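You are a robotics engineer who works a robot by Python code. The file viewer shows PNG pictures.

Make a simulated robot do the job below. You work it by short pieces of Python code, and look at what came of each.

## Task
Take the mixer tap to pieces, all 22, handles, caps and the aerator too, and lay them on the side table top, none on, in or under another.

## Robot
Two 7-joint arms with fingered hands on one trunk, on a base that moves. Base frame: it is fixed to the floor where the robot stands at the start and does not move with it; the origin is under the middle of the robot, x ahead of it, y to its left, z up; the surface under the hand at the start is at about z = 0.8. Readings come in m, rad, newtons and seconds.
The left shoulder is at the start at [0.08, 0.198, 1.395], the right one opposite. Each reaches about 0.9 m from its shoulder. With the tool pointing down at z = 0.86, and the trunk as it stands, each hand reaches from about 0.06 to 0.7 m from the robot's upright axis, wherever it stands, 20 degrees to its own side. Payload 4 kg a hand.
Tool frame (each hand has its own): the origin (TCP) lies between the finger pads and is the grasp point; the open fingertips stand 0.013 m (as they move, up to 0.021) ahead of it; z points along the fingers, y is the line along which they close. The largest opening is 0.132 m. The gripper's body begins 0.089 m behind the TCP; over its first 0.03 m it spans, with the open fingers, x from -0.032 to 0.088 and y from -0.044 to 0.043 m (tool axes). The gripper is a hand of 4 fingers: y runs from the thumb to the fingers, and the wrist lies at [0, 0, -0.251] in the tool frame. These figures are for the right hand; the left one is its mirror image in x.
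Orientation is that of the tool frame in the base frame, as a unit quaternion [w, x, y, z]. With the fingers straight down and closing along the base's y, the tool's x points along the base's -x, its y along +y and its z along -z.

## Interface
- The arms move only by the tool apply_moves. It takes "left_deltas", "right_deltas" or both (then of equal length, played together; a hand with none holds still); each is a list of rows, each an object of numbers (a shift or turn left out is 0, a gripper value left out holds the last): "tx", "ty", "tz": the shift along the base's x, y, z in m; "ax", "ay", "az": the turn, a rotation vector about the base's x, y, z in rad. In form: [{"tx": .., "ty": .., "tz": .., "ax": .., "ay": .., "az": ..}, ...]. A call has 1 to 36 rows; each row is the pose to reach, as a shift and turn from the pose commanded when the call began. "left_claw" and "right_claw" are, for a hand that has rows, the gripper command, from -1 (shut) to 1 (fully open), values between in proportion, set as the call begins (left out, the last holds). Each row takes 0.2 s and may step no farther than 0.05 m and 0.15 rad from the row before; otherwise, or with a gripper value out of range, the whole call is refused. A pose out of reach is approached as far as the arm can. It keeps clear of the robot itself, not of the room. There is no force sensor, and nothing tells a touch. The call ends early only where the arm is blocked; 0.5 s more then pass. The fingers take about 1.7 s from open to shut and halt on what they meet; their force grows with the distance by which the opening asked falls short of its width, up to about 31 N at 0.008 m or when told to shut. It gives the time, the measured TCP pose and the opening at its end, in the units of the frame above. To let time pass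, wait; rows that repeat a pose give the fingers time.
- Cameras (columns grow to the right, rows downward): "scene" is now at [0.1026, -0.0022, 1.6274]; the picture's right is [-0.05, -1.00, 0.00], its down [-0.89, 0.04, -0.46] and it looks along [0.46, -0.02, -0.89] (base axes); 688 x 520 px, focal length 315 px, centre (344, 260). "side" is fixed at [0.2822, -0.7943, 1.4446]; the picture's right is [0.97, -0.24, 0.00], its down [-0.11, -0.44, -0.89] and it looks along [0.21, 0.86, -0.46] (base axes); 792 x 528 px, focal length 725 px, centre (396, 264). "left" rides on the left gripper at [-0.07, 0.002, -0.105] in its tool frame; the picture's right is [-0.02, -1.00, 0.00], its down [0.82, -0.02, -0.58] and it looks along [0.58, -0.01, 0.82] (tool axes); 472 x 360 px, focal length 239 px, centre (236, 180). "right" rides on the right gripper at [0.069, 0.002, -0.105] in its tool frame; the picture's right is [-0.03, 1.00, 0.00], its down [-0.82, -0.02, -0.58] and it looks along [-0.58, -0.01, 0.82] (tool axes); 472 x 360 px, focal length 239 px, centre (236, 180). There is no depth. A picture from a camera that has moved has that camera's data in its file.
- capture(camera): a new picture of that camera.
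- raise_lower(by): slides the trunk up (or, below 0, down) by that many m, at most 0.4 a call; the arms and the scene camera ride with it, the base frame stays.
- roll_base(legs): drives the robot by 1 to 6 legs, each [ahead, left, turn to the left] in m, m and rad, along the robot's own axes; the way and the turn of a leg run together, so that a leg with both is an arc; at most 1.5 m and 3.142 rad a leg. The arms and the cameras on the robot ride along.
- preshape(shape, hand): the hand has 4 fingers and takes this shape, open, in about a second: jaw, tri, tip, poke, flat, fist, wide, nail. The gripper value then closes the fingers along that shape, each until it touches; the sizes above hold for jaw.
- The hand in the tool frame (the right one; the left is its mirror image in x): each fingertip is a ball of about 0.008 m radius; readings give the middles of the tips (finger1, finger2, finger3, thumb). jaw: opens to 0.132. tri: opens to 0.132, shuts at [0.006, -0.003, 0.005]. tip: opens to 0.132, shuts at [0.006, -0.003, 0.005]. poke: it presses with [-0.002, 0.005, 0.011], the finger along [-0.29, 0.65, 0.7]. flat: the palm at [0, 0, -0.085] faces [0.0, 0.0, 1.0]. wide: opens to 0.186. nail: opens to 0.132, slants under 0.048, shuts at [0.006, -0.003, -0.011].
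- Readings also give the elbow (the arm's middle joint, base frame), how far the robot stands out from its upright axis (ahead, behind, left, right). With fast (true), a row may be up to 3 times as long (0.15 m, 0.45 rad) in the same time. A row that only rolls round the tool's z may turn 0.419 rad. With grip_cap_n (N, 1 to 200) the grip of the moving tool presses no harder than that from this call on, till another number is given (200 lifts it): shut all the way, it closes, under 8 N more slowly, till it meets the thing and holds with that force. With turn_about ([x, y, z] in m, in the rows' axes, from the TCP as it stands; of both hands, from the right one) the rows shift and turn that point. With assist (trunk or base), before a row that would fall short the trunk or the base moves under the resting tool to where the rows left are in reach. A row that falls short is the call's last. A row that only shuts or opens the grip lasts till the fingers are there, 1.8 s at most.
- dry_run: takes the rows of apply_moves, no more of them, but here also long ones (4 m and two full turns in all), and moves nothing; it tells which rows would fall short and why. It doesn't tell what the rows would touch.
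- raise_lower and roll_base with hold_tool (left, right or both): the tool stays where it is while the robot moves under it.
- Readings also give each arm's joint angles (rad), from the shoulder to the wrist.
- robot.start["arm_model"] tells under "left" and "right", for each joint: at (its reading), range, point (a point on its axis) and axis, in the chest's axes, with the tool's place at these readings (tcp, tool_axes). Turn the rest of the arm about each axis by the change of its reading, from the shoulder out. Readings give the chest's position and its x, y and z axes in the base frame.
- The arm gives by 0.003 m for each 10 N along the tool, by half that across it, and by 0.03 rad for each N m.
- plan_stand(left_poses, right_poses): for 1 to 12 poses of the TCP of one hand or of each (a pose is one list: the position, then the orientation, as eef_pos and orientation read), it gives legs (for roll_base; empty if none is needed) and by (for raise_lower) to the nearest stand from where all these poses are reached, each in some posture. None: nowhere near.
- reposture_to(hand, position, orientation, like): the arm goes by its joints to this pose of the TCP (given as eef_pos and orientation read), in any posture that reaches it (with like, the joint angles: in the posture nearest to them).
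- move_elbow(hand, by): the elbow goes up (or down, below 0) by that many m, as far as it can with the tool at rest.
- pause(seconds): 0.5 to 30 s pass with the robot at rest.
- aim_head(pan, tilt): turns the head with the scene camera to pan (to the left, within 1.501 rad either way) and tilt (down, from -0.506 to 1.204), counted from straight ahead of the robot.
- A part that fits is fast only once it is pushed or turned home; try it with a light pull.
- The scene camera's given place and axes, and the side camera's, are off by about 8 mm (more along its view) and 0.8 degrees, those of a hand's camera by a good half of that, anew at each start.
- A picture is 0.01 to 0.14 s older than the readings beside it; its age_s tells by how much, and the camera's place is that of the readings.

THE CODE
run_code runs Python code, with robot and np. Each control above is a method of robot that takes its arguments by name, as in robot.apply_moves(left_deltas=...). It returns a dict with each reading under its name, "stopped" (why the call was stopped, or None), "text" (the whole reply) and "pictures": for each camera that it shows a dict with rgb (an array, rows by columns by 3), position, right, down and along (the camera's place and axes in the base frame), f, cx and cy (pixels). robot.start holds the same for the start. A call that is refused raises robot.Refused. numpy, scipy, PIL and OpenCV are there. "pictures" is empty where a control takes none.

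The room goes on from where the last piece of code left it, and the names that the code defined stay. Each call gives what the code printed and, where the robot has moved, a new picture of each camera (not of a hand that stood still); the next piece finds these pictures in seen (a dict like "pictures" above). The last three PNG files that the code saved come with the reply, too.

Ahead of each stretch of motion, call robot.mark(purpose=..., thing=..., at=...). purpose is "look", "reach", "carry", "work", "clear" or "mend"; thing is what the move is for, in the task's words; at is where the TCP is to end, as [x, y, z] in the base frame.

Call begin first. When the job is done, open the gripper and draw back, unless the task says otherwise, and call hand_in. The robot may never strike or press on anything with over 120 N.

Request:
begin()

```text
The code runs in /workdir/runs/start0.
t: 0.0
left_eef_pos: [0.4016, 0.3435, 0.9863]
left_orientation: [0.0, 0.0, 1.0, 0.0]
left_gripper_width: 0.132
left_shape: jaw
left_fingertips: [[-0.0175, 0.0748, 0.0046], [0.0181, 0.0739, 0.0051], [0.0179, -0.0739, 0.0056], [-0.0178, -0.0743, 0.0049]]
left_joint angles: [0.426, -0.538, 1.286, 1.225, 1.059, -2.595, 2.204]
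left_elbow: [0.1308, 0.22, 1.1525]
right_eef_pos: [0.6323, -0.0708, 1.0605]
right_orientation: [0.0, -0.001, 1.0, 0.001]
right_gripper_width: 0.1319
right_shape: jaw
right_fingertips: [[0.0181, 0.0744, 0.0046], [-0.0185, 0.0749, 0.0052], [-0.0188, -0.0743, 0.0051], [0.0181, -0.074, 0.0053]]
right_joint angles: [-0.225, 0.934, -0.169, 1.299, 1.836, 2.871, 0.49]
right_elbow: [0.349, -0.1379, 1.1968]
trunk travel left (down, up): [-0.805, 0.035]
robot x, y, heading: [0.0028, 0.0007, 0.003]
stands out: [0.692, 0.275, 0.426, 0.278]
chest position: [0.0035, 0.0015, 1.3942]
chest axes: [[1.0, 0.0, -0.0025], [0.0, 1.0, -0.0007], [0.0025, 0.0007, 1.0]]
head pan, tilt: [-0.049, 1.091]
at 0 s; pictures: scene, right, left, side
```

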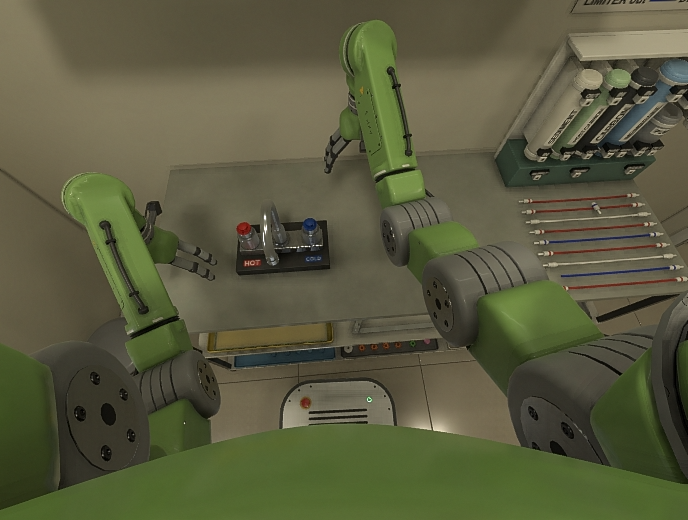

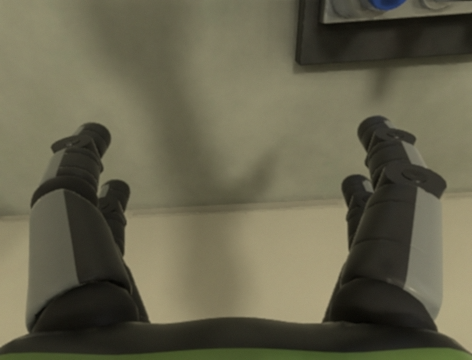

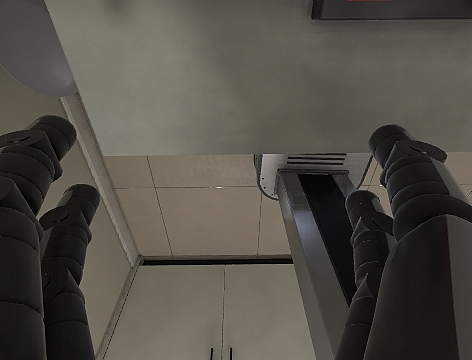

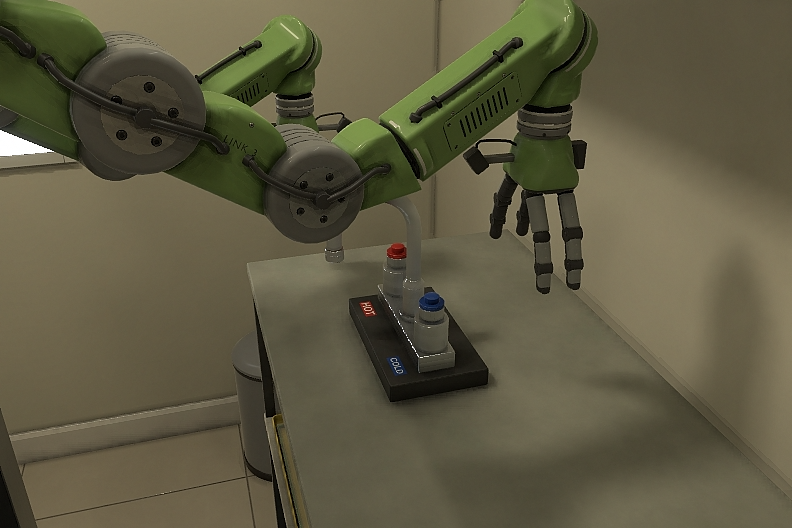

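```python
from PIL import Image
import cv2, json
def show(p,name,box=None,s=3):
    im=Image.fromarray(np.asarray(p['rgb']).astype(np.uint8))
    if box: im=im.crop(box)
    im=im.resize((int(im.width*s),int(im.height*s)),Image.BICUBIC)
    im.save(name)
P=robot.start['pictures']
for k,v in P.items():
    print(k,{a:b for a,b in v.items() if a!='rgb'})
print([k for k in robot.start])
print(robot.start['arm_model'])
show(P['scene'],'a.png',(200,170,360,300),7)
show(P['side'],'b.png',(300,180,520,420),5)
show(P['scene'],'c.png',None,2)
```

```text
scene {'position': array([ 0.1026, -0.0022,  1.6274]), 'right': array([-4.840e-02, -9.988e-01,  8.000e-04]), 'down': array([-0.8868,  0.0426, -0.4602]), 'along': array([ 0.4596, -0.023 , -0.8878]), 'f': 315.1, 'cx': 344.0, 'cy': 260.0, 'age_s': 0.042}
right {'position': array([ 0.562 , -0.0697,  1.1641]), 'right': array([ 2.570e-02,  9.997e-01, -9.000e-04]), 'down': array([ 0.8162, -0.0204,  0.5775]), 'along': array([ 0.5773, -0.0155, -0.8164]), 'f': 239.3, 'cx': 236.0, 'cy': 180.0, 'age_s': 0.033}
left {'position': array([0.4711, 0.3452, 1.0909]), 'right': array([ 2.530e-02, -9.997e-01, -1.000e-04]), 'down': array([-0.8156, -0.0206,  0.5783]), 'along': array([-0.5781, -0.0145, -0.8159]), 'f': 239.3, 'cx': 236.0, 'cy': 180.0, 'age_s': 0.027}
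side {'position': array([ 0.2822, -0.7943,  1.4446]), 'right': array([ 0.9713, -0.238 ,  0.    ]), 'down': array([-0.1084, -0.4423, -0.8903]), 'along': array([ 0.2119,  0.8647, -0.4554]), 'f': 725.3, 'cx': 396.0, 'cy': 264.0, 'age_s': 0.047}
['stopped', 'text', 't', 'left_eef_pos', 'left_orientation', 'left_gripper_width', 'left_shape', 'left_fingertips', 'left_joint angles', 'left_elbow', 'right_eef_pos', 'right_orientation', 'right_gripper_width', 'right_shape', 'right_fingertips', 'right_joint angles', 'right_elbow', 'trunk travel left (down, up)', 'robot x, y, heading', 'stands out', 'chest position', 'chest axes', 'head pan, tilt', 'pictures', 'arm_model']
{'left': {'at': [0.42586, -0.53721, 1.28648, 1.2254, 1.05959, -2.59496, 2.204], 'range': [[-1.8675, 1.8675], [-1.15192, 2.16421], [-0.45379, 1.65806], [0.03491, 2.56563], [-2.86234, 2.86234], [-2.86234, 2.86234], [-3.00197, 3.00197]], 'point': [[0.0762, 0.1965, 0.1005], [0.0764, 0.1966, 0.0005], [-0.0014, 0.1612, -0.144], [0.127, 0.2194, -0.2421], [0.2216, 0.2623, -0.2366], [0.3952, 0.3411, -0.1546], [0.3955, 0.3412, -0.2246]], 'axis': [[-0.0025, -0.0007, 1.0], [0.4131, -0.9107, 0.0004], [0.4131, -0.9107, 0.0004], [0.4131, -0.9107, 0.0004], [-0.8364, -0.3796, -0.3953], [-0.5153, -0.6987, 0.4962], [-0.005, -0.0021, 1.0]], 'slides': [False, False, False, False, False, False, False], 'tcp': [0.3964, 0.3416, -0.4059], 'tool_axes': [[-1.0, 0.0007, -0.005], [0.0007, 1.0, 0.002], [0.005, 0.0021, -1.0]]}, 'right': {'at': [-0.22515, 0.93427, -0.16895, 1.2994, 1.83591, 2.87142, 0.49044], 'range': [[-1.8675, 1.8675], [-1.15192, 2.16421], [-0.45379, 1.65806], [0.03491, 2.56563], [-2.86234, 2.86234], [-2.86234, 2.86234], [-3.00197, 3.00197]], 'point': [[0.0762, -0.1986, 0.1003], [0.0764, -0.1985, 0.0002], [0.2083, -0.1683, -0.0993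], [0.3473, -0.1364, -0.1951], [0.4477, -0.1134, -0.1802], [0.6256, -0.0727, -0.0814], [0.6258, -0.0726, -0.1514]], 'axis': [[0.0025, 0.0007, -1.0], [0.2233, -0.9748, -0.0001], [0.2233, -0.9748, -0.0001], [0.2233, -0.9748, -0.0001], [0.8571, 0.1963, 0.4763], [0.766, 0.4083, -0.4966], [0.0042, 0.0009, -1.0]], 'slides': [False, False, False, False, False, False, False], 'tcp': [0.6266, -0.0725, -0.3328], 'tool_axes': [[-1.0, 0.0, -0.0042], [0.0, 1.0, 0.0009], [0.0042, 0.0009, -1.0]]}}
at 0 s; pictures: a.png, b.png, c.png
```

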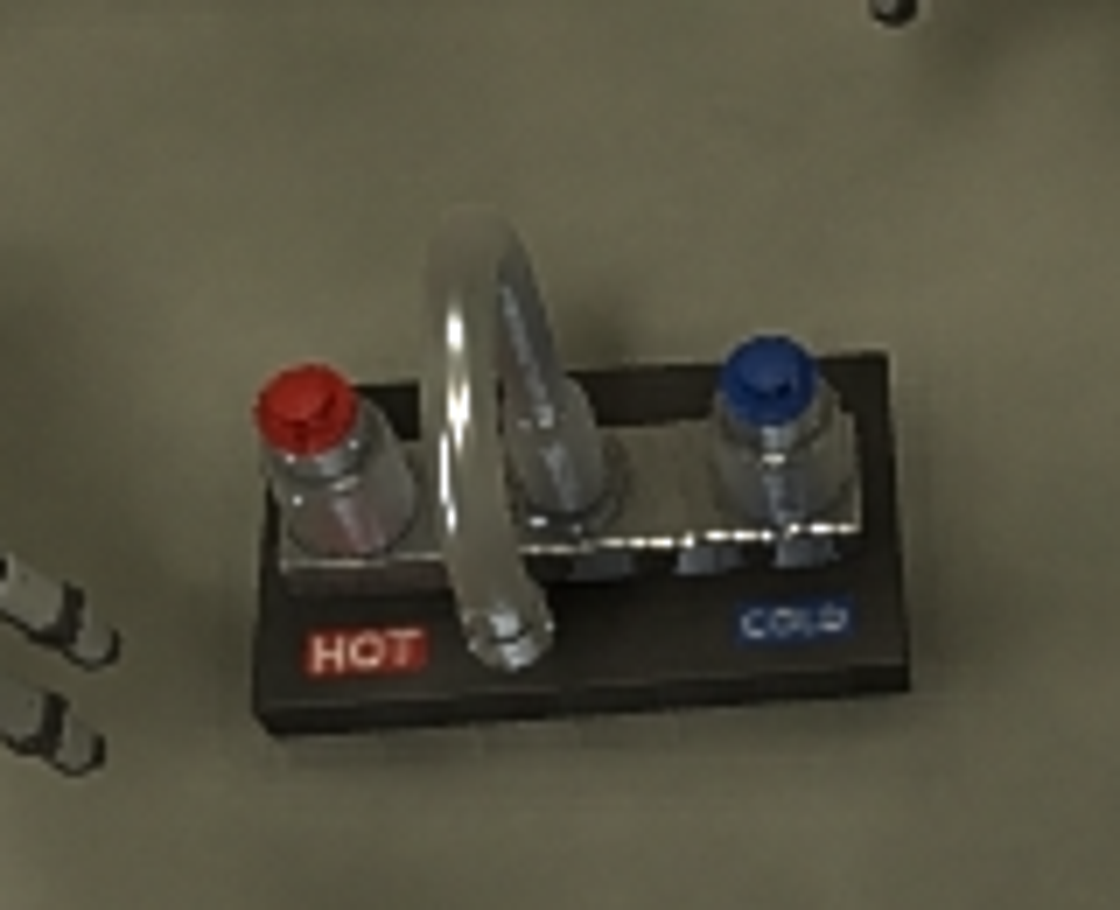

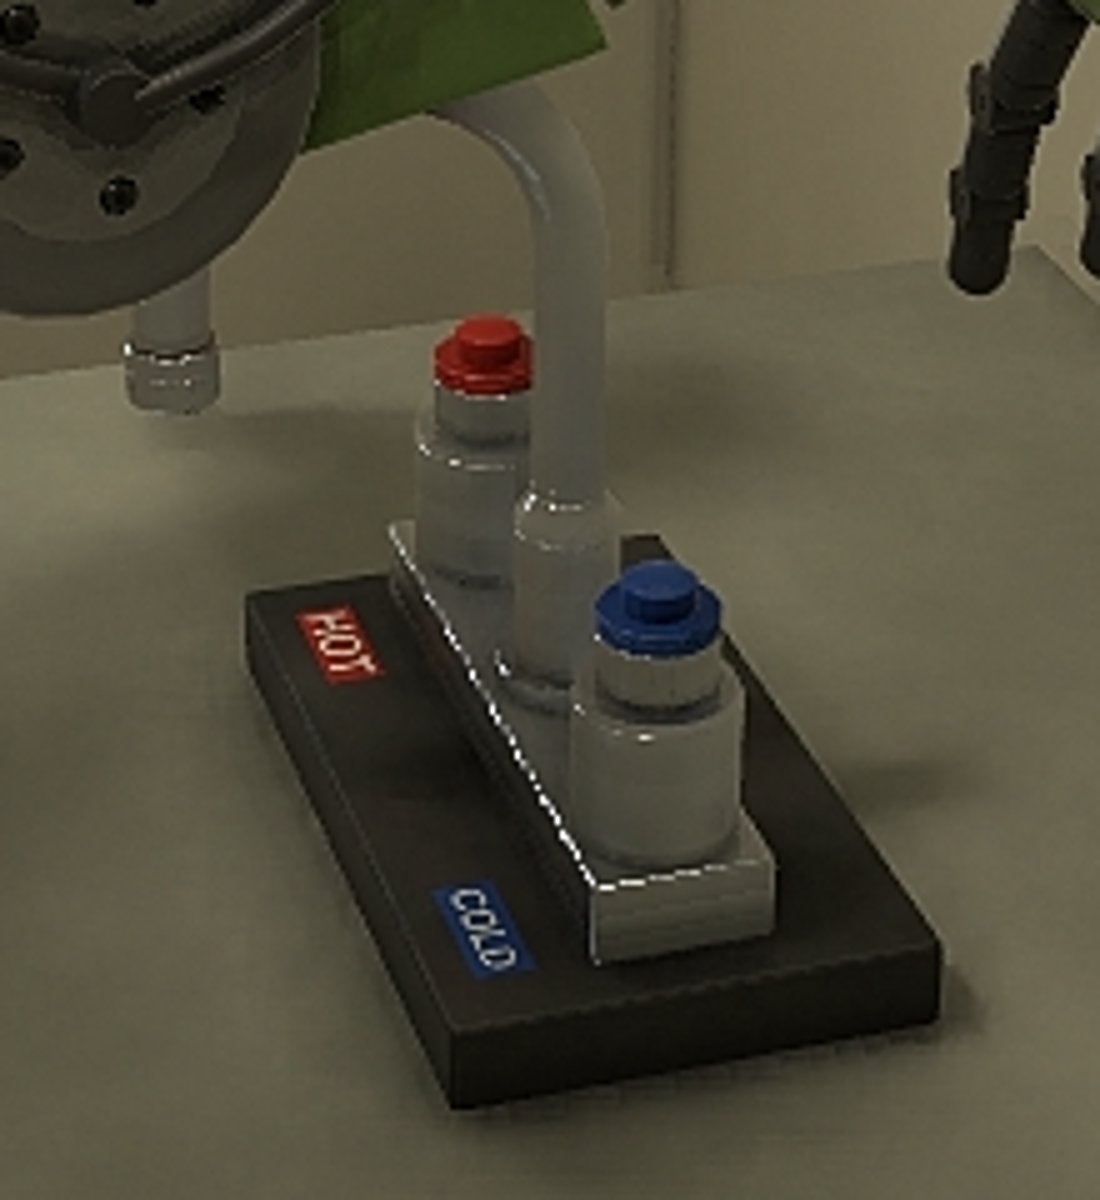

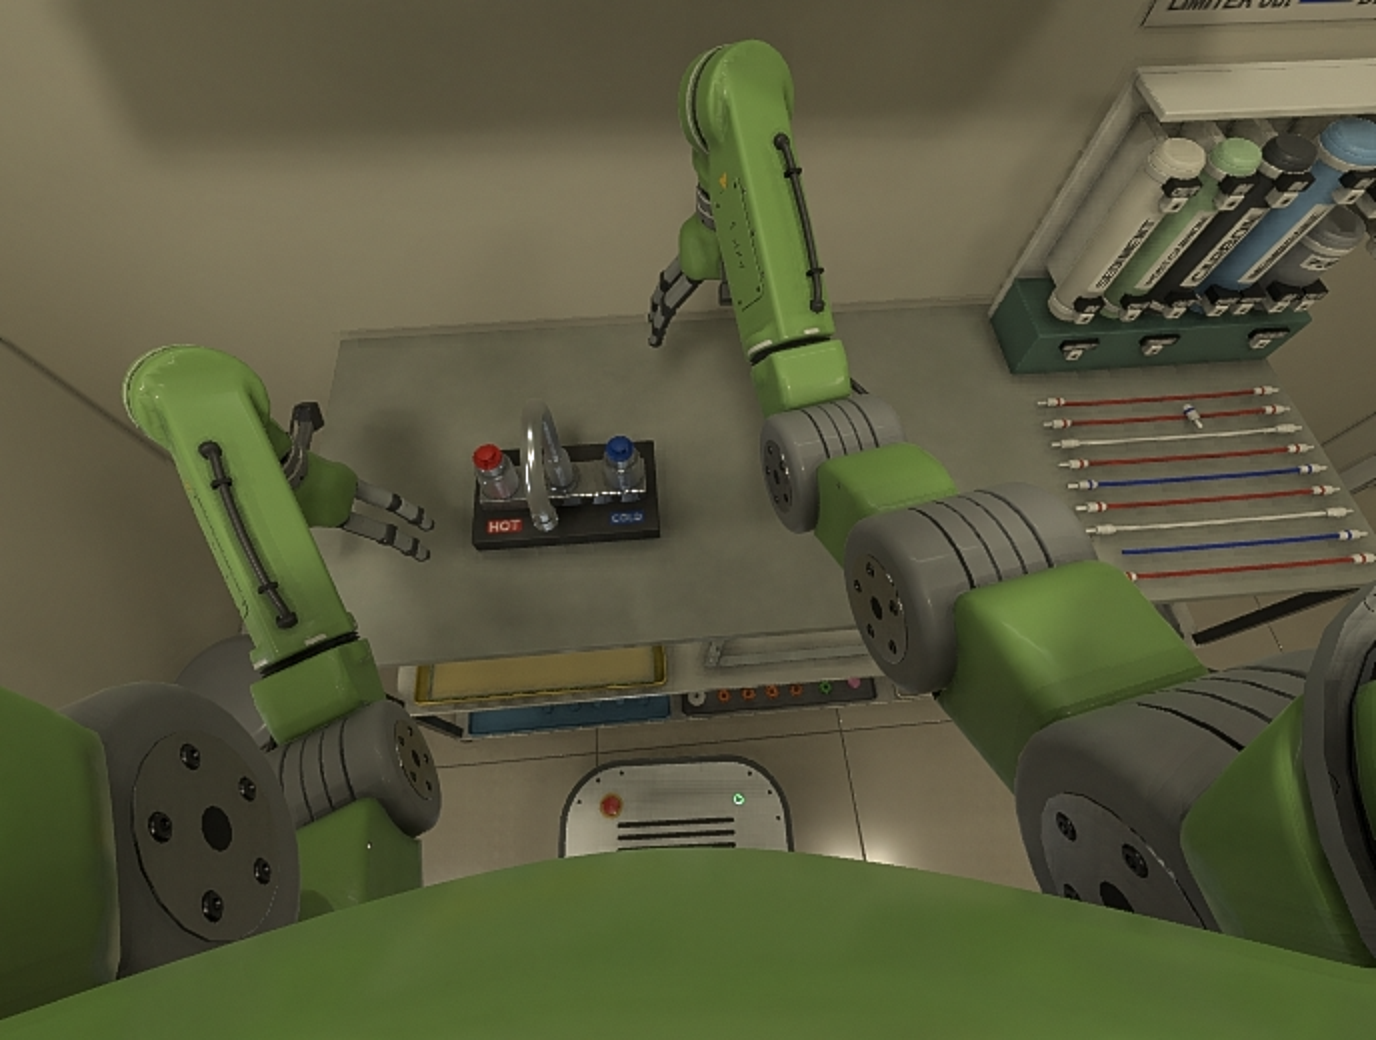

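```python
def ray(p,u,v):
    d=np.array(p['along'])+np.array(p['right'])*(u-p['cx'])/p['f']+np.array(p['down'])*(v-p['cy'])/p['f']
    return np.array(p['position'],float),d/np.linalg.norm(d)
def tri(*obs):
    A=np.zeros((3,3));b=np.zeros(3);R=[]
    for p,u,v in obs:
        o,d=ray(p,u,v);M=np.eye(3)-np.outer(d,d);A+=M;b+=M@o;R.append((o,M))
    x=np.linalg.solve(A,b)
    return x.round(4),[round(float(np.linalg.norm(M@(x-o))),4) for o,M in R]
def onz(p,u,v,z):
    o,d=ray(p,u,v);return (o+d*(z-o[2])/d[2]).round(4)
def proj(p,X):
    d=np.array(X)-np.array(p['position']);z=d@np.array(p['along'])
    return np.array([p['cx']+p['f']*(d@np.array(p['right']))/z,p['cy']+p['f']*(d@np.array(p['down']))/z])
sc=P['scene'];sd=P['side']
A=lambda x,y:(sc,200+x/7,170+y/7)
B=lambda x,y:(sd,300+x/5,180+y/5)
print('red',tri(A(305,400),B(490,328)))
print('blue',tri(A(768,372),B(660,577)))
print('base FR top',tri(A(908,660),B(452,1035)))
print('base FR bot',tri(A(908,690),B(452,1108)))
print('base BR top',tri(A(888,352),B(942,942)))
print('base FL top',tri(A(252,708),B(246,595)))
print('body FR top',tri(A(858,528),B(596,886)))
print('body FL top',tri(A(283,565),B(392,528)))
print('aer',tri(A(510,635),B(172,385)))
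print('table BL',tri((sc,171,168),(sd,507,229)))
for uv in [(171,168),(494,152),(200,331),(430,314),(688,292),(500,182),(520,200)]:
    print(uv,onz(sc,*uv,0.8))
for uv in [(247,262),(507,229),(310,527),(791,482)]:
    print(uv,onz(sd,*uv,0.8))
```

```text
red (array([0.5469, 0.2299, 0.9463]), [0.0132, 0.0132])
blue (array([0.554 , 0.0622, 0.9444]), [0.0118, 0.0118])
base FR top (array([0.4856, 0.0159, 0.8323]), [0.0153, 0.0153])
base FR bot (array([0.4856, 0.0169, 0.8056]), [0.015, 0.015])
base BR top (array([0.6321, 0.021 , 0.8366]), [0.0145, 0.0145])
base FL top (array([0.4753, 0.2748, 0.8331]), [0.0163, 0.0163])
body FR top (array([0.5308, 0.0337, 0.8632]), [0.0141, 0.0141])
body FL top (array([0.523 , 0.2591, 0.862 ]), [0.0163, 0.0163])
aer (array([0.4299, 0.1425, 0.9804]), [0.0121, 0.0121])
table BL (array([0.8713, 0.5371, 0.8159]), [0.0237, 0.0237])
(171, 168) [0.9204 0.5608 0.8   ]
(494, 152) [ 0.9423 -0.584   0.8   ]
(200, 331) [0.3378 0.3674 0.8   ]
(430, 314) [ 0.3547 -0.249   0.8   ]
(688, 292) [ 0.3833 -0.9851  0.8   ]
(500, 182) [ 0.8034 -0.567   0.8   ]
(520, 200) [ 0.7248 -0.6116  0.8   ]
(247, 262) [0.3002 0.5076 0.8   ]
(507, 229) [0.8539 0.5336 0.8   ]
(310, 527) [ 0.3298 -0.1875  0.8   ]
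(791, 482) [ 0.9137 -0.2574  0.8   ]
at 0 s; pictures: none, as the robot has not moved
```

```python
from scipy.spatial.transform import Rotation as Rot
from PIL import ImageDraw
def Rq(q): return Rot.from_quat([q[1],q[2],q[3],q[0]])
def tips(r,h):
    return Rq(r[h+'_orientation']).apply(np.array(r[h+'_fingertips']))+np.array(r[h+'_eef_pos'])
def showm(p,name,box=None,s=3,pts=(),gain=1.0,grid=0):
    a=np.asarray(p['rgb']).astype(float)
    a=np.clip(a*gain,0,255).astype(np.uint8)
    im=Image.fromarray(a)
    if box is None: box=(0,0,im.width,im.height)
    box=tuple(int(b) for b in box)
    im=im.crop(box)
    im=im.resize((int(im.width*s),int(im.height*s)),Image.BICUBIC)
    d=ImageDraw.Draw(im)
    for X in pts:
        u,v=proj(p,X); x=(u-box[0])*s;y=(v-box[1])*s
        d.line([x-6,y,x+6,y],fill=(255,0,255));d.line([x,y-6,x,y+6],fill=(255,0,255))
    if grid:
        for u in range((box[0]//grid+1)*grid,box[2],grid):
            d.line([(u-box[0])*s,0,(u-box[0])*s,8],fill=(255,255,0)); d.text(((u-box[0])*s+2,8),str(u),fill=(255,255,0))
        for v in range((box[1]//grid+1)*grid,box[3],grid):
            d.line([0,(v-box[1])*s,8,(v-box[1])*s],fill=(255,255,0)); d.text((10,(v-box[1])*s-4),str(v),fill=(255,255,0))
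    im.save(name)
r0=robot.start
T=np.vstack([tips(r0,'left'),tips(r0,'right')])
print(T.round(4))
for X in T: print(proj(sc,X).round(1),proj(sd,X).round(1))
showm(sc,'a.png',(150,130,390,300),6,T,1.5,20)
showm(sd,'b.png',(460,160,620,310),7,T,1.5,20)
showm(P['right'],'c.png',None,3,T,1.3,20)
```

```text
[[ 0.4191  0.4183  0.9817]
 [ 0.3835  0.4174  0.9812]
 [ 0.3837  0.2696  0.9807]
 [ 0.4194  0.2692  0.9814]
 [ 0.6141  0.0036  1.056 ]
 [ 0.6507  0.0041  1.0554]
 [ 0.6512 -0.1451  1.0553]
 [ 0.6143 -0.1448  1.0551]]
[150.3 275.3] [308.4 185.7]
[147.1 290.1] [288.4 187.9]
[214.9 287.1] [298.7 220.9]
[217.2 272.3] [321.  218.4]
[330.8 179.2] [498.5 230.8]
[330.2 167.7] [524.7 228.2]
[391.7 165.3] [577.1 281.3]
[393.5 177.1] [546.6 285.1]
at 0 s; pictures: a.png, b.png, c.png
```

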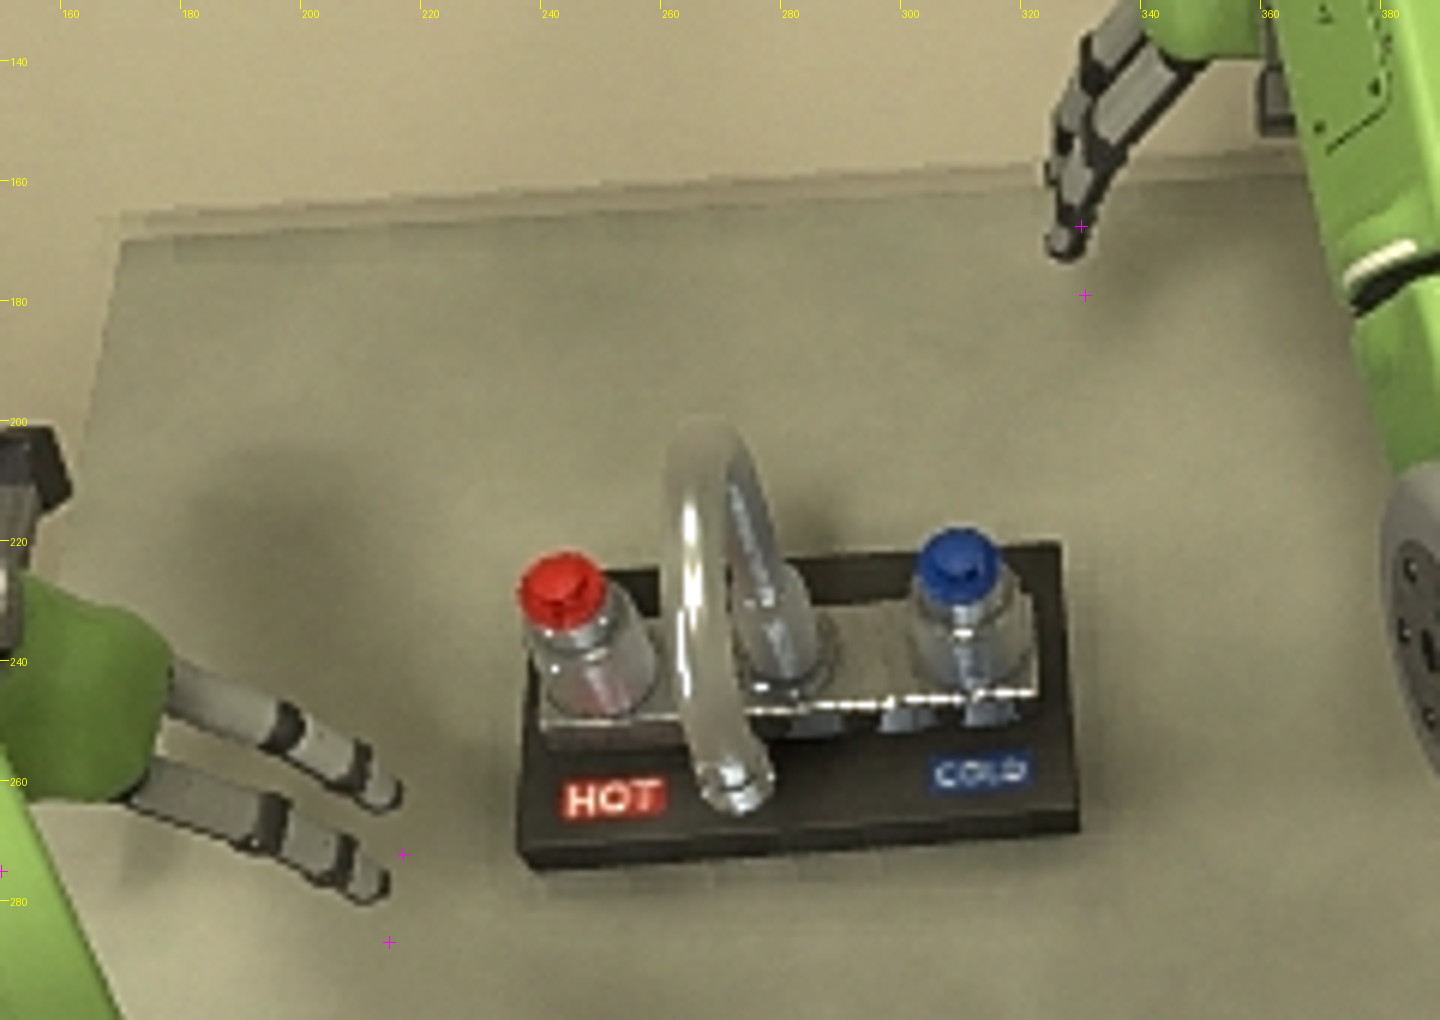

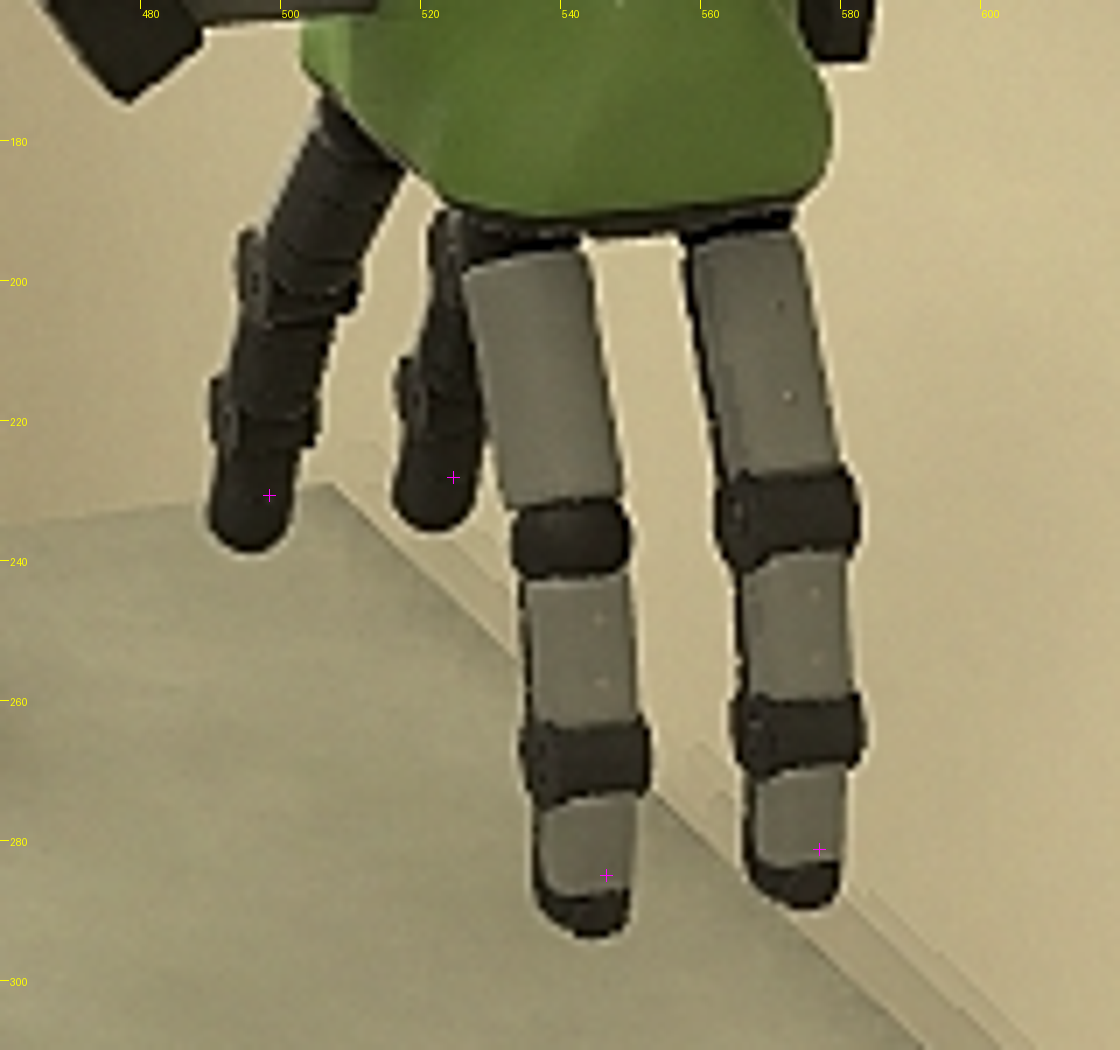

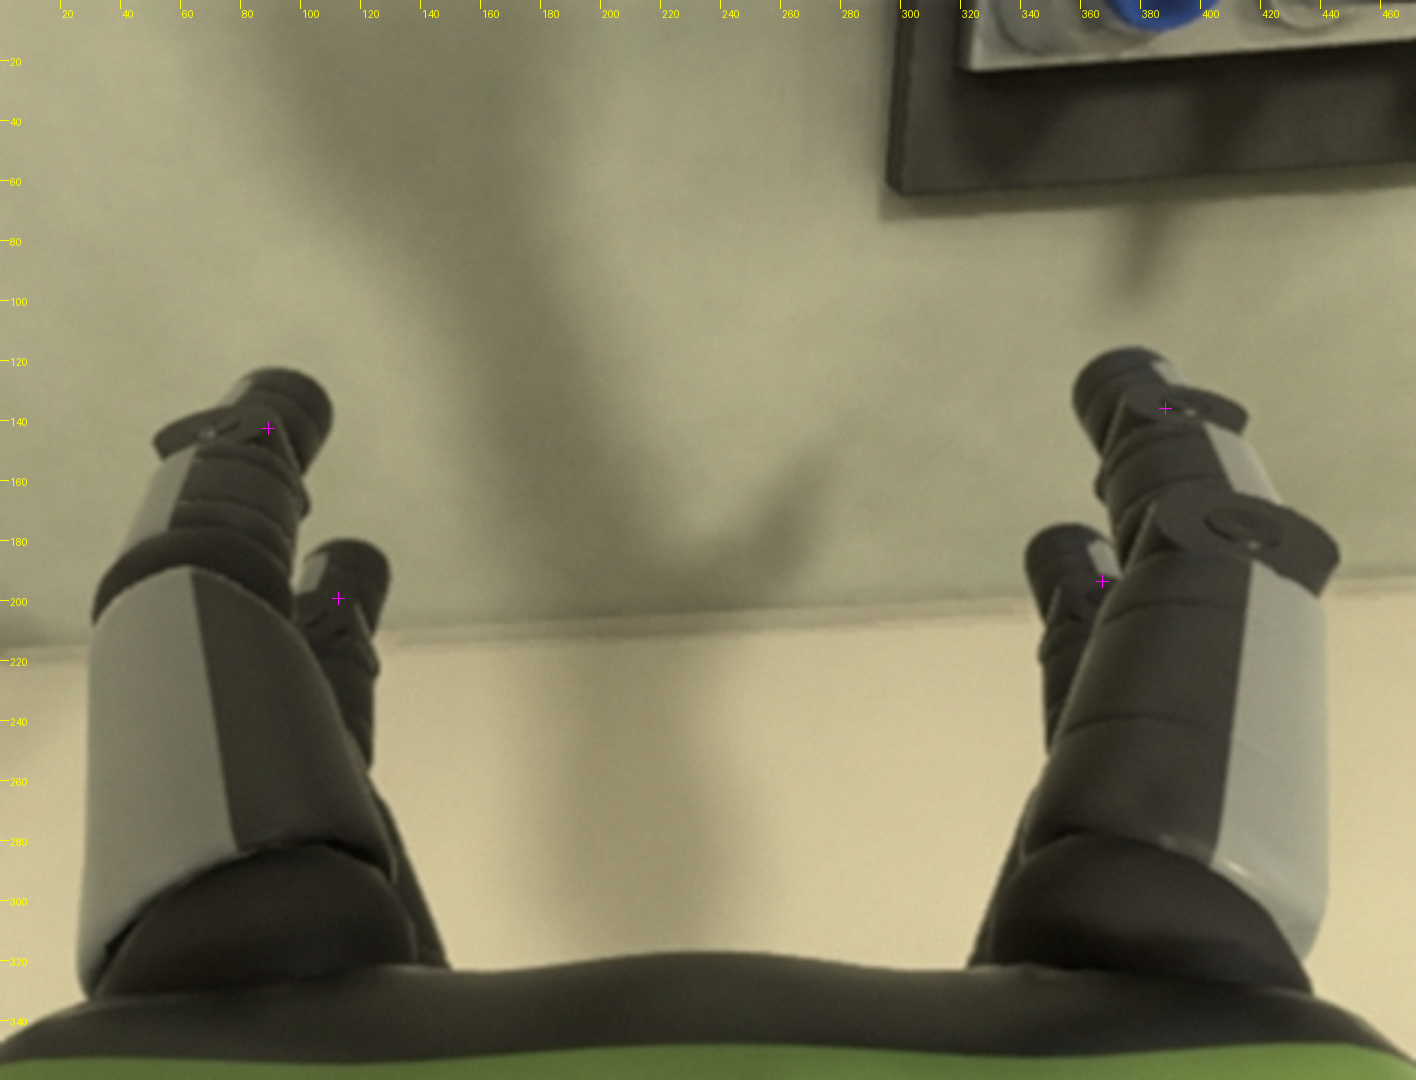

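```python
robot.mark(purpose="look",thing="side table",at=[0.6323,-0.0708,1.0605])
r=robot.aim_head(pan=-1.05,tilt=0.6)
print(r['text'])
c1=robot.capture(camera='scene')
print(c1.keys())
h1=c1['pictures']['scene']
showm(h1,'a.png',None,2,(),1.3)
```

```text
t: 1.7
left_eef_pos: [0.4017, 0.3432, 0.9865]
left_orientation: [-0.001, 0.0, 1.0, 0.0]
left_gripper_width: 0.132
left_shape: jaw
left_fingertips: [[-0.0175, 0.0748, 0.0046], [0.0181, 0.0739, 0.0051], [0.0179, -0.0739, 0.0056], [-0.0178, -0.0743, 0.0049]]
left_joint angles: [0.426, -0.538, 1.288, 1.222, 1.061, -2.597, 2.206]
left_elbow: [0.1308, 0.22, 1.1525]
right_eef_pos: [0.6323, -0.0708, 1.0602]
right_orientation: [-0.001, -0.001, 1.0, 0.0]
right_gripper_width: 0.1319
right_shape: jaw
right_fingertips: [[0.0181, 0.0744, 0.0046], [-0.0185, 0.0749, 0.0052], [-0.0188, -0.0743, 0.0051], [0.0181, -0.074, 0.0053]]
right_joint angles: [-0.225, 0.935, -0.169, 1.299, 1.836, 2.869, 0.492]
right_elbow: [0.3486, -0.1363, 1.1974]
trunk travel left (down, up): [-0.805, 0.035]
robot x, y, heading: [0.0028, 0.0007, 0.003]
stands out: [0.692, 0.275, 0.426, 0.278]
chest position: [0.0035, 0.0014, 1.3942]
chest axes: [[1.0, 0.0, -0.0026], [0.0, 1.0, -0.0007], [0.0026, 0.0007, 1.0]]
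head pan, tilt: [-1.049, 0.602]
dict_keys(['stopped', 'text', 'taken', 'pictures'])
at 2 s; pictures: scene, side, a.png
```

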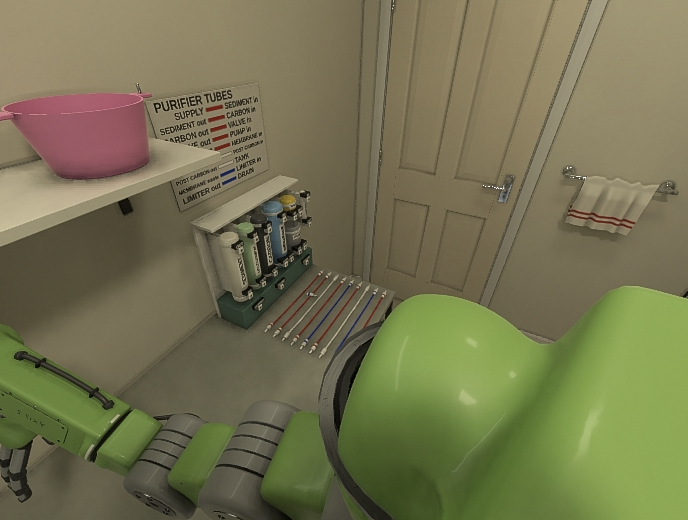

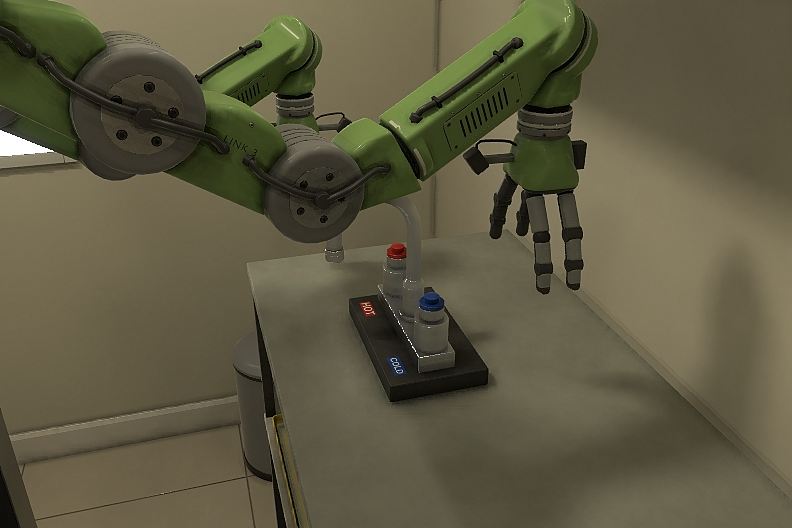

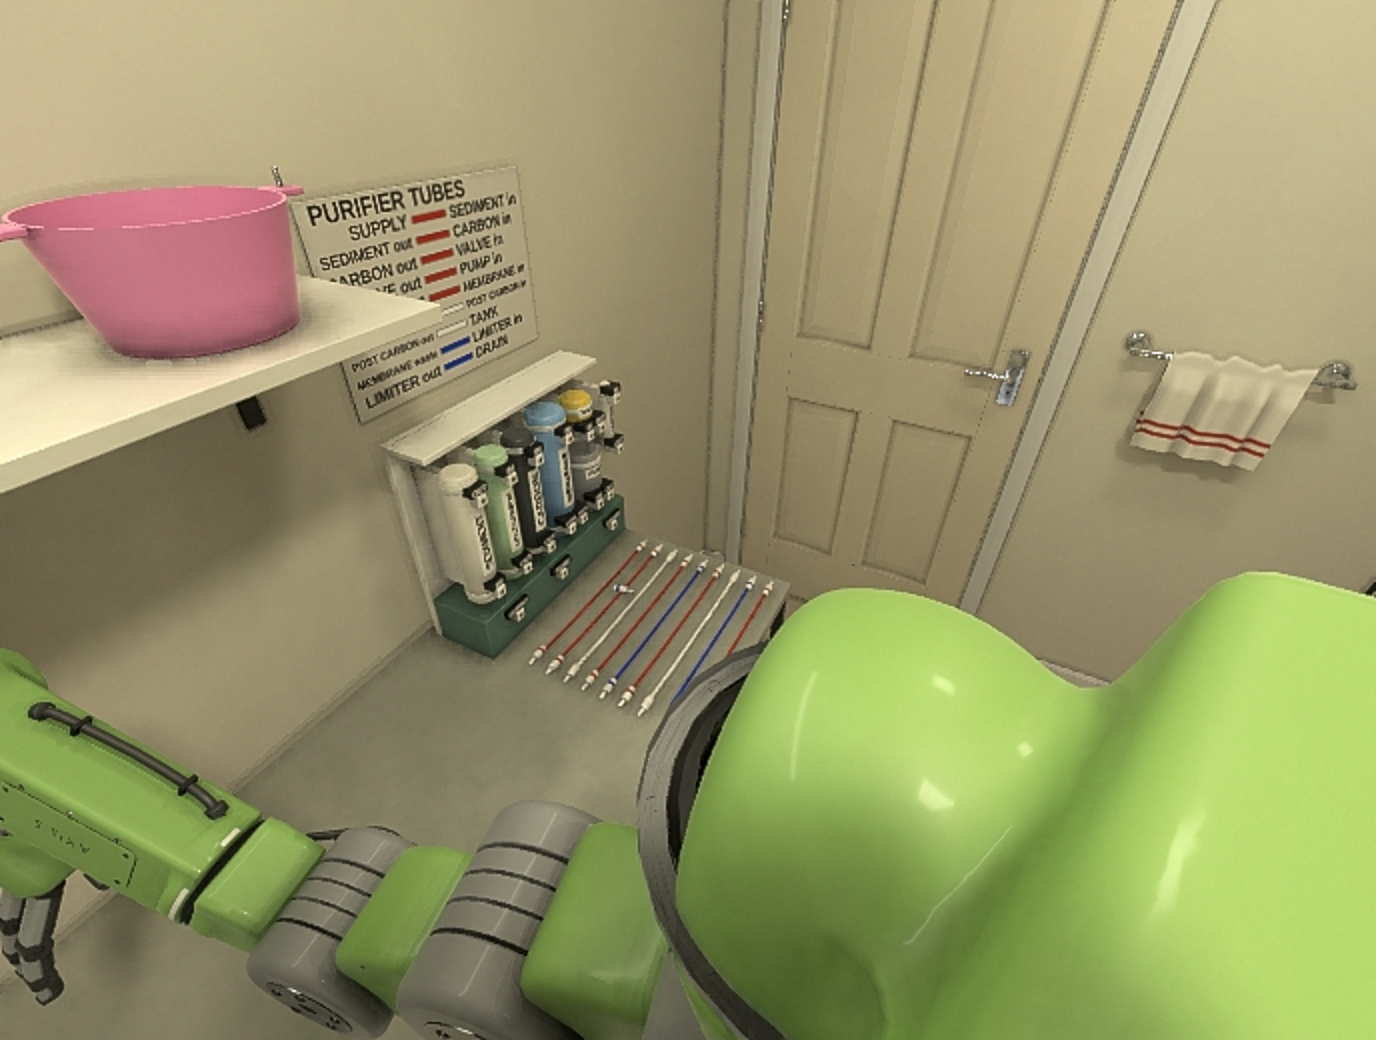

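```python
def onx(p,u,v,x):
    o,d=ray(p,u,v);return (o+d*(x-o[0])/d[0]).round(4)
print('shelf back',onx(h1,149,138,0.89),onx(h1,2,168,0.89))
z=onx(h1,149,138,0.89)[2]
print('front',onz(h1,221,153,z),onz(h1,0,231,z))
robot.mark(purpose="look",thing="mixer tap",at=[0.6323,-0.0708,1.0605])
r=robot.aim_head(pan=0.2,tilt=1.0)
c2=robot.capture(camera='scene');h2=c2['pictures']['scene']
showm(h2,'a.png',(200,150,460,350),5,T,1.5,20)
```

```text
shelf back [ 0.89   -0.5392  1.4786] [ 0.89   -0.2618  1.4838]
front [ 0.6413 -0.5377  1.4786] [ 0.6155 -0.1664  1.4786]
at 4 s; pictures: scene, side, a.png
```

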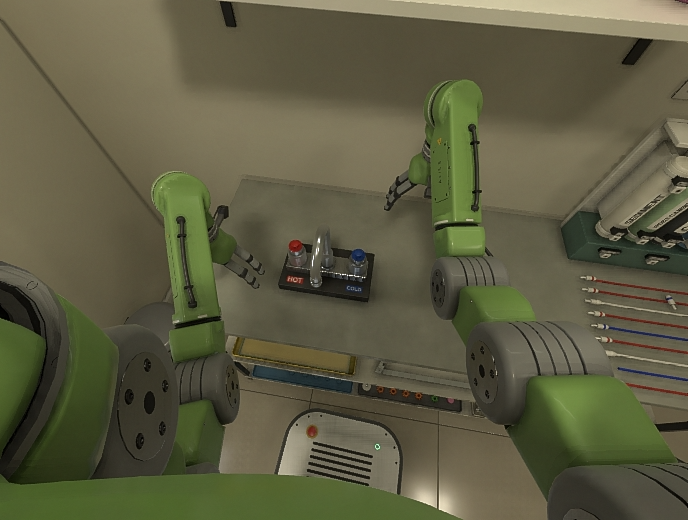

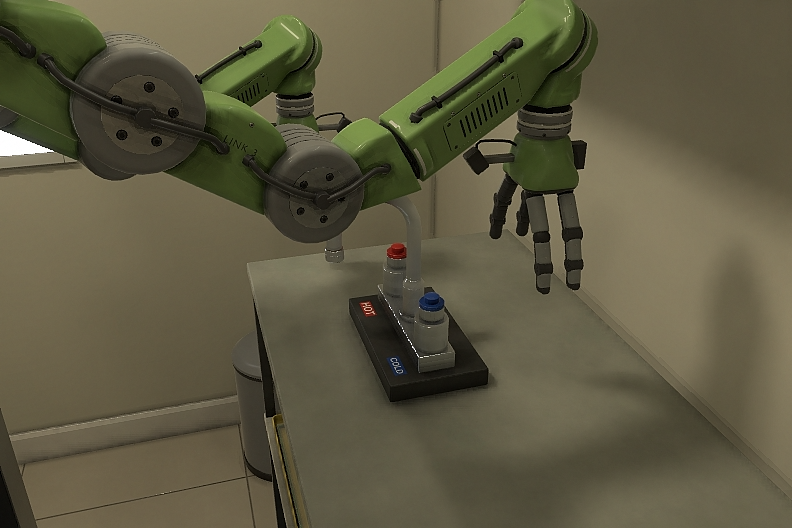

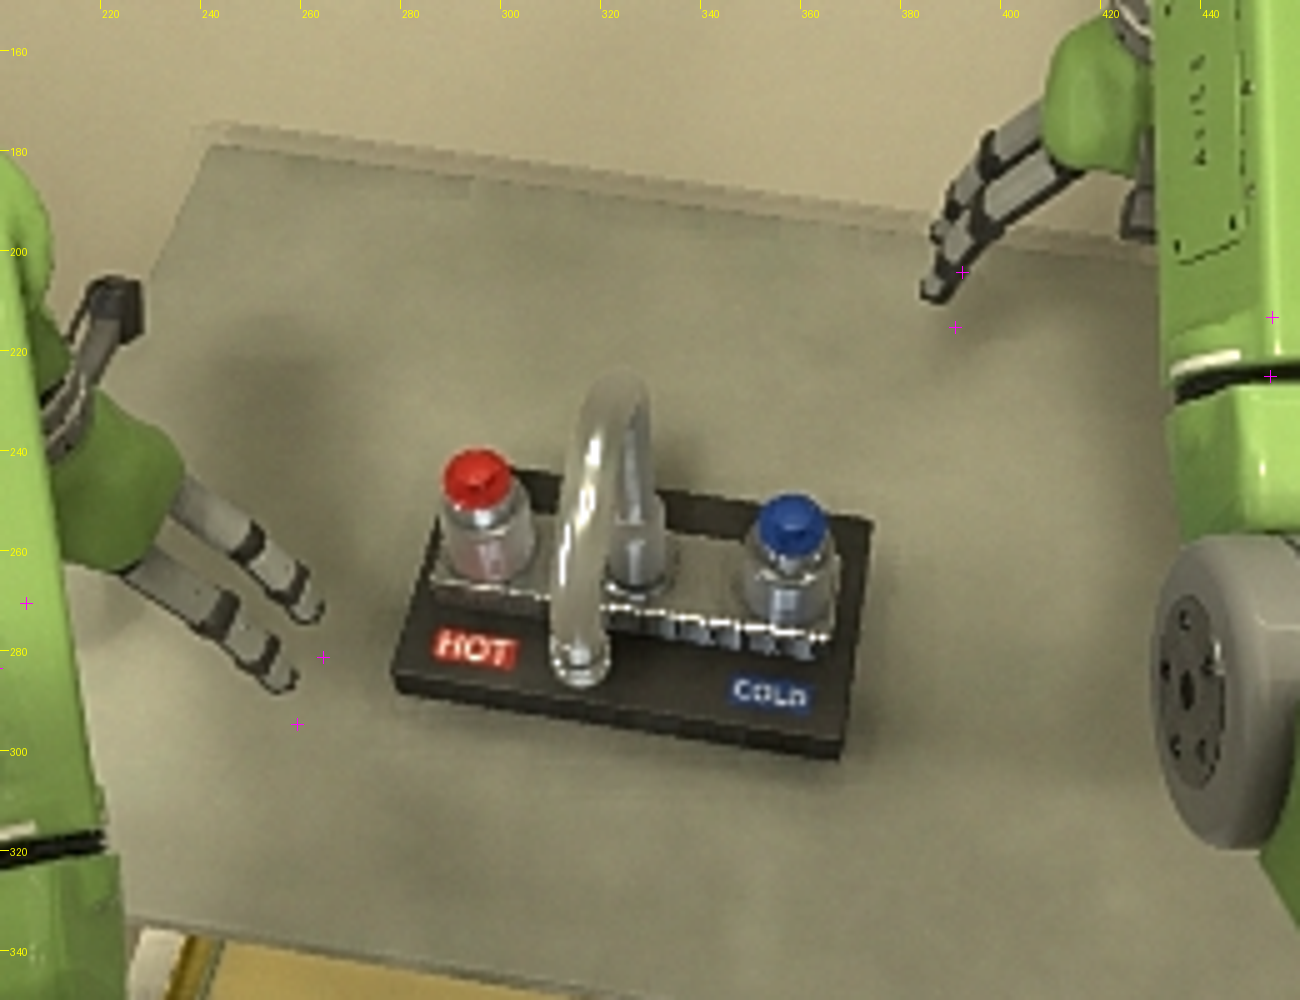

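```python
from scipy.optimize import least_squares
CORR={k:np.zeros(6) for k in ['scene','side','left','right']}
def tag(p,cam):
    p=dict(p);p['cam']=cam;return p
def corrected(p,c=None):
    c=CORR[p['cam']] if c is None else c
    M=np.array([p['right'],p['down'],p['along']]).T
    u,_,vt=np.linalg.svd(M);M=u@vt
    M2=M@Rot.from_rotvec(c[:3]).as_matrix()
    q=dict(p);q['position']=np.array(p['position'])+M@c[3:];q['right'],q['down'],q['along']=M2.T
    return q
C=corrected
sc=tag(P['scene'],'scene');sd=tag(P['side'],'side');h2=tag(h2,'scene');h1=tag(h1,'scene');rc0=tag(P['right'],'right');lc0=tag(P['left'],'left')
OBS=[] # (pic,name,u,v,sigma)
KNOWN={}
for i,X in enumerate(T): KNOWN['T0_%d'%i]=X
def ob(p,n,u,v,s=0.7): OBS.append((p,n,u,v,s))
ob(sc,'T0_2',150+366/6,130+884/6);ob(sc,'T0_3',150+380/6,130+793/6);ob(sc,'T0_4',150+1066/6,130+243/6)
ob(h2,'T0_2',200+279/5,150+676/5);ob(h2,'T0_3',200+307/5,150+607/5);ob(h2,'T0_4',200+936/5,150+289/5)
ob(sd,'T0_4',460+250/7,160+511/7);ob(sd,'T0_5',460+433/7,160+491/7);ob(sd,'T0_7',460+582/7,160+890/7);ob(sd,'T0_6',460+793/7,160+862/7)
ob(rc0,'T0_7',93,140,1.5);ob(rc0,'T0_6',114.5,194,1.5);ob(rc0,'T0_4',375.5,133,1.5);ob(rc0,'T0_5',357,189,1.5)
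A=lambda x,y:(200+x/7,170+y/7)
B=lambda x,y:(300+x/5,180+y/5)
H=lambda x,y:(200+x/5,150+y/5)
for n,a,b,h in [('red',A(303,402),B(490,326),H(476,472)),('blue',A(768,370),B(660,577),H(792,517)),('bFRt',A(908,660),B(452,1035),H(843,738)),('bFRb',A(908,690),B(452,1108),H(839,759)),
   ('bBRt',A(888,352),B(942,942),H(874,520)),('bFLt',A(252,708),B(246,595),H(391,672)),('yFRt',A(858,528),B(596,886),H(830,637)),('yFLt',A(283,565),B(392,528),H(432,580)),
   ('tBL',(170.3,170),(507.3,229),H(212,145))]:
    ob(sc,n,*a);ob(sd,n,*b);ob(h2,n,*h)
ob(rc0,'bBRt',300.5,64.5,1);ob(rc0,'yBRt',323,23,1);ob(sd,'yBRt',*B(774,862))
def bundle(verbose=True):
    cams=list(CORR)
    names=sorted({o[1] for o in OBS if o[1] not in KNOWN})
    x0=[np.concatenate([CORR[c] for c in cams])]
    for n in names:
        oo=[(C(o[0]),o[2],o[3]) for o in OBS if o[1]==n]
        x0.append(tri(*oo)[0])
    x0=np.concatenate(x0)
    def res(x):
        cc={c:x[6*i:6*i+6] for i,c in enumerate(cams)}
        pts=dict(KNOWN);pts.update({n:x[24+3*i:27+3*i] for i,n in enumerate(names)})
        R=[];cache={}
        for p,n,u,v,s in OBS:
            if id(p) not in cache: cache[id(p)]=corrected(p,cc[p['cam']])
            R+=list((proj(cache[id(p)],pts[n])-[u,v])/s)
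        for c in cams:
            k=1 if c in('scene','side') else 0.6
            R+=list(cc[c]/(k*np.array([.012,.012,.012,.007,.007,.012])))
        return np.array(R)
    s=least_squares(res,x0,x_scale=0.01,loss='soft_l1',f_scale=2)
    for i,c in enumerate(cams): CORR[c]=s.x[6*i:6*i+6]
    pts={n:s.x[24+3*i:27+3*i] for i,n in enumerate(names)}
    if verbose:
        for c in cams: print(c,CORR[c].round(4))
        for n in names: print(n,pts[n].round(4))
        rr=res(s.x)[:2*len(OBS)].reshape(-1,2)
        for o,e in zip(OBS,rr):
            if np.abs(e).max()>1.5: print('res',o[0]['cam'],o[1],(e*o[4]).round(1))
    return pts
PT=bundle()
```

```text
scene [-0.0221  0.0098 -0.0102  0.0023  0.0036 -0.0059]
side [ 0.0022  0.0008 -0.0039  0.0025  0.0003 -0.0028]
left [ 0. -0. -0. -0.  0.  0.]
right [-0.0049 -0.0008  0.0006  0.0025  0.0021 -0.0068]
bBRt [0.6209 0.0132 0.8352]
bFLt [0.4641 0.2671 0.8307]
bFRb [0.475  0.0084 0.8055]
bFRt [0.4753 0.0079 0.8315]
blue [0.5454 0.0552 0.9427]
red [0.5374 0.2241 0.9433]
tBL [0.8593 0.5351 0.8038]
yBRt [0.5744 0.0263 0.8616]
yFLt [0.5123 0.2527 0.8584]
yFRt [0.5209 0.0256 0.8623]
at 4 s; pictures: none, as the robot has not moved
```

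```python
R0=Rq([0,0,1,0])
def Rz(deg): return Rot.from_euler('z',deg,degrees=True)
def down(yaw): return Rz(yaw)*R0
CMD={'left':[np.array(r0['left_eef_pos'],float),R0],'right':[np.array(r0['right_eef_pos'],float),R0]}
LAST={'r':r}
def claw_of(w): return float(np.clip(2*w/0.132-1,-1,1))
def path(h,wps):
    """wps: list of (pos,Rot or None,[step],[astep]) -> list of poses"""
    p,R=CMD[h];out=[]
    for w in wps:
        p2=np.array(w[0],float) if w[0] is not None else p
        R2=w[1] if len(w)>1 and w[1] is not None else R
        st=w[2] if len(w)>2 and w[2] else 0.04
        rv=(R2*R.inv()).as_rotvec()
        ast=w[3] if len(w)>3 and w[3] else 0.145
        n=max(1,int(np.ceil(max(np.linalg.norm(p2-p)/st,np.linalg.norm(rv)/ast)-1e-6)))
        for i in range(1,n+1): out.append((p+(p2-p)*i/n,Rot.from_rotvec(rv*i/n)*R))
        p,R=p2,R2
    return out
def rows_of(h,poses):
    p0,Rr=CMD[h];rows=[];prev=np.zeros(3)
    for p,R in poses:
        rv=(R*Rr.inv()).as_rotvec();a=np.linalg.norm(rv)
        if a>1e-9:
            alt=rv-2*np.pi*rv/a
            if np.linalg.norm(alt-prev)<np.linalg.norm(rv-prev): rv=alt
        prev=rv;d=p-p0
        rows.append(dict(tx=float(d[0]),ty=float(d[1]),tz=float(d[2]),ax=float(rv[0]),ay=float(rv[1]),az=float(rv[2])))
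    return rows
def yaw_of(R):
    v=(R*R0.inv()).apply([1,0,0]);return np.degrees(np.arctan2(v[1],v[0]))
def rep(r,h):
    p=np.array(r[h+'_eef_pos']);R=Rq(r[h+'_orientation'])
    print(f"t{r['t']} {h} pos {p.round(4)} err(mm) {((p-CMD[h][0])*1000).round(1)} rot err(deg) {np.degrees((R*CMD[h][1].inv()).as_rotvec()).round(1)} yaw {yaw_of(R):.1f} w {r[h+'_gripper_width']} j7 {r[h+'_joint angles'][6]} stop {r['stopped']}")
def play(poses,claws={},quiet=False,**kw):
    n=max(len(v) for v in poses.values())
    poses={h:list(v)+[v[-1]]*(n-len(v)) for h,v in poses.items()}
    i=0
    while i<n:
        k=min(36,n-i);a=dict(kw)
        for h,v in poses.items():
            a[h+'_deltas']=rows_of(h,v[i:i+k])
            if claws.get(h) is not None: a[h+'_claw']=claws[h]
        r=robot.apply_moves(**a);LAST['r']=r
        for h,v in poses.items(): CMD[h]=[v[i+k-1][0].copy(),v[i+k-1][1]]
        i+=k
        if r['stopped']:
            print('STOPPED',r['text']);break
    if not quiet:
        for h in poses: rep(r,h)
    if r['stopped']:
        for h in poses: CMD[h]=[np.array(r[h+'_eef_pos'],float),Rq(r[h+'_orientation'])]
    return r
def go(h,wps,w=None,claw=None,**kw):
    if w is not None: claw=claw_of(w)
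    return play({h:path(h,wps)},{h:claw},**kw)
def dry(h,wps):
    ps=path(h,wps)
    if len(ps)>36: ps=[ps[int(i)] for i in np.linspace(0,len(ps)-1,36)]
    r=robot.dry_run(**{h+'_deltas':rows_of(h,ps)});print(r['text'])
def cap(cam):
    return tag(robot.capture(camera=cam)['pictures'][cam],cam)
robot.mark(purpose="reach",thing="blue cap",at=[0.545,0.055,0.94])
r=robot.preshape(shape='tri',hand='right');print(r['right_fingertips'],r['right_gripper_width'])
r=go('right',[([0.545,-0.01,0.985],down(90))],w=0.07)
print(r['right_fingertips'],list(r['pictures']))
v1=cap('right');s1=cap('side');k1=cap('scene')
showm(v1,'a.png',None,3,(),1.3,20)
```

```text
[[0.0181, 0.0744, 0.0046], [-0.0185, 0.0749, 0.0052], [-0.0188, -0.0743, 0.0051], [0.0181, -0.074, 0.0053]] 0.1319
t7.8 right pos [ 0.5422 -0.0105  0.9845] err(mm) [-2.8 -0.5 -0.5] rot err(deg) [ 0.   0.2 -0.2] yaw 89.8 w 0.0699 j7 -0.719 stop None
[[0.0186, 0.0426, 0.0051], [-0.0179, 0.0433, 0.005], [-0.0176, -0.0429, 0.005], [0.0184, -0.0429, 0.0052]] []
at 8 s; pictures: scene, right, side, a.png
```

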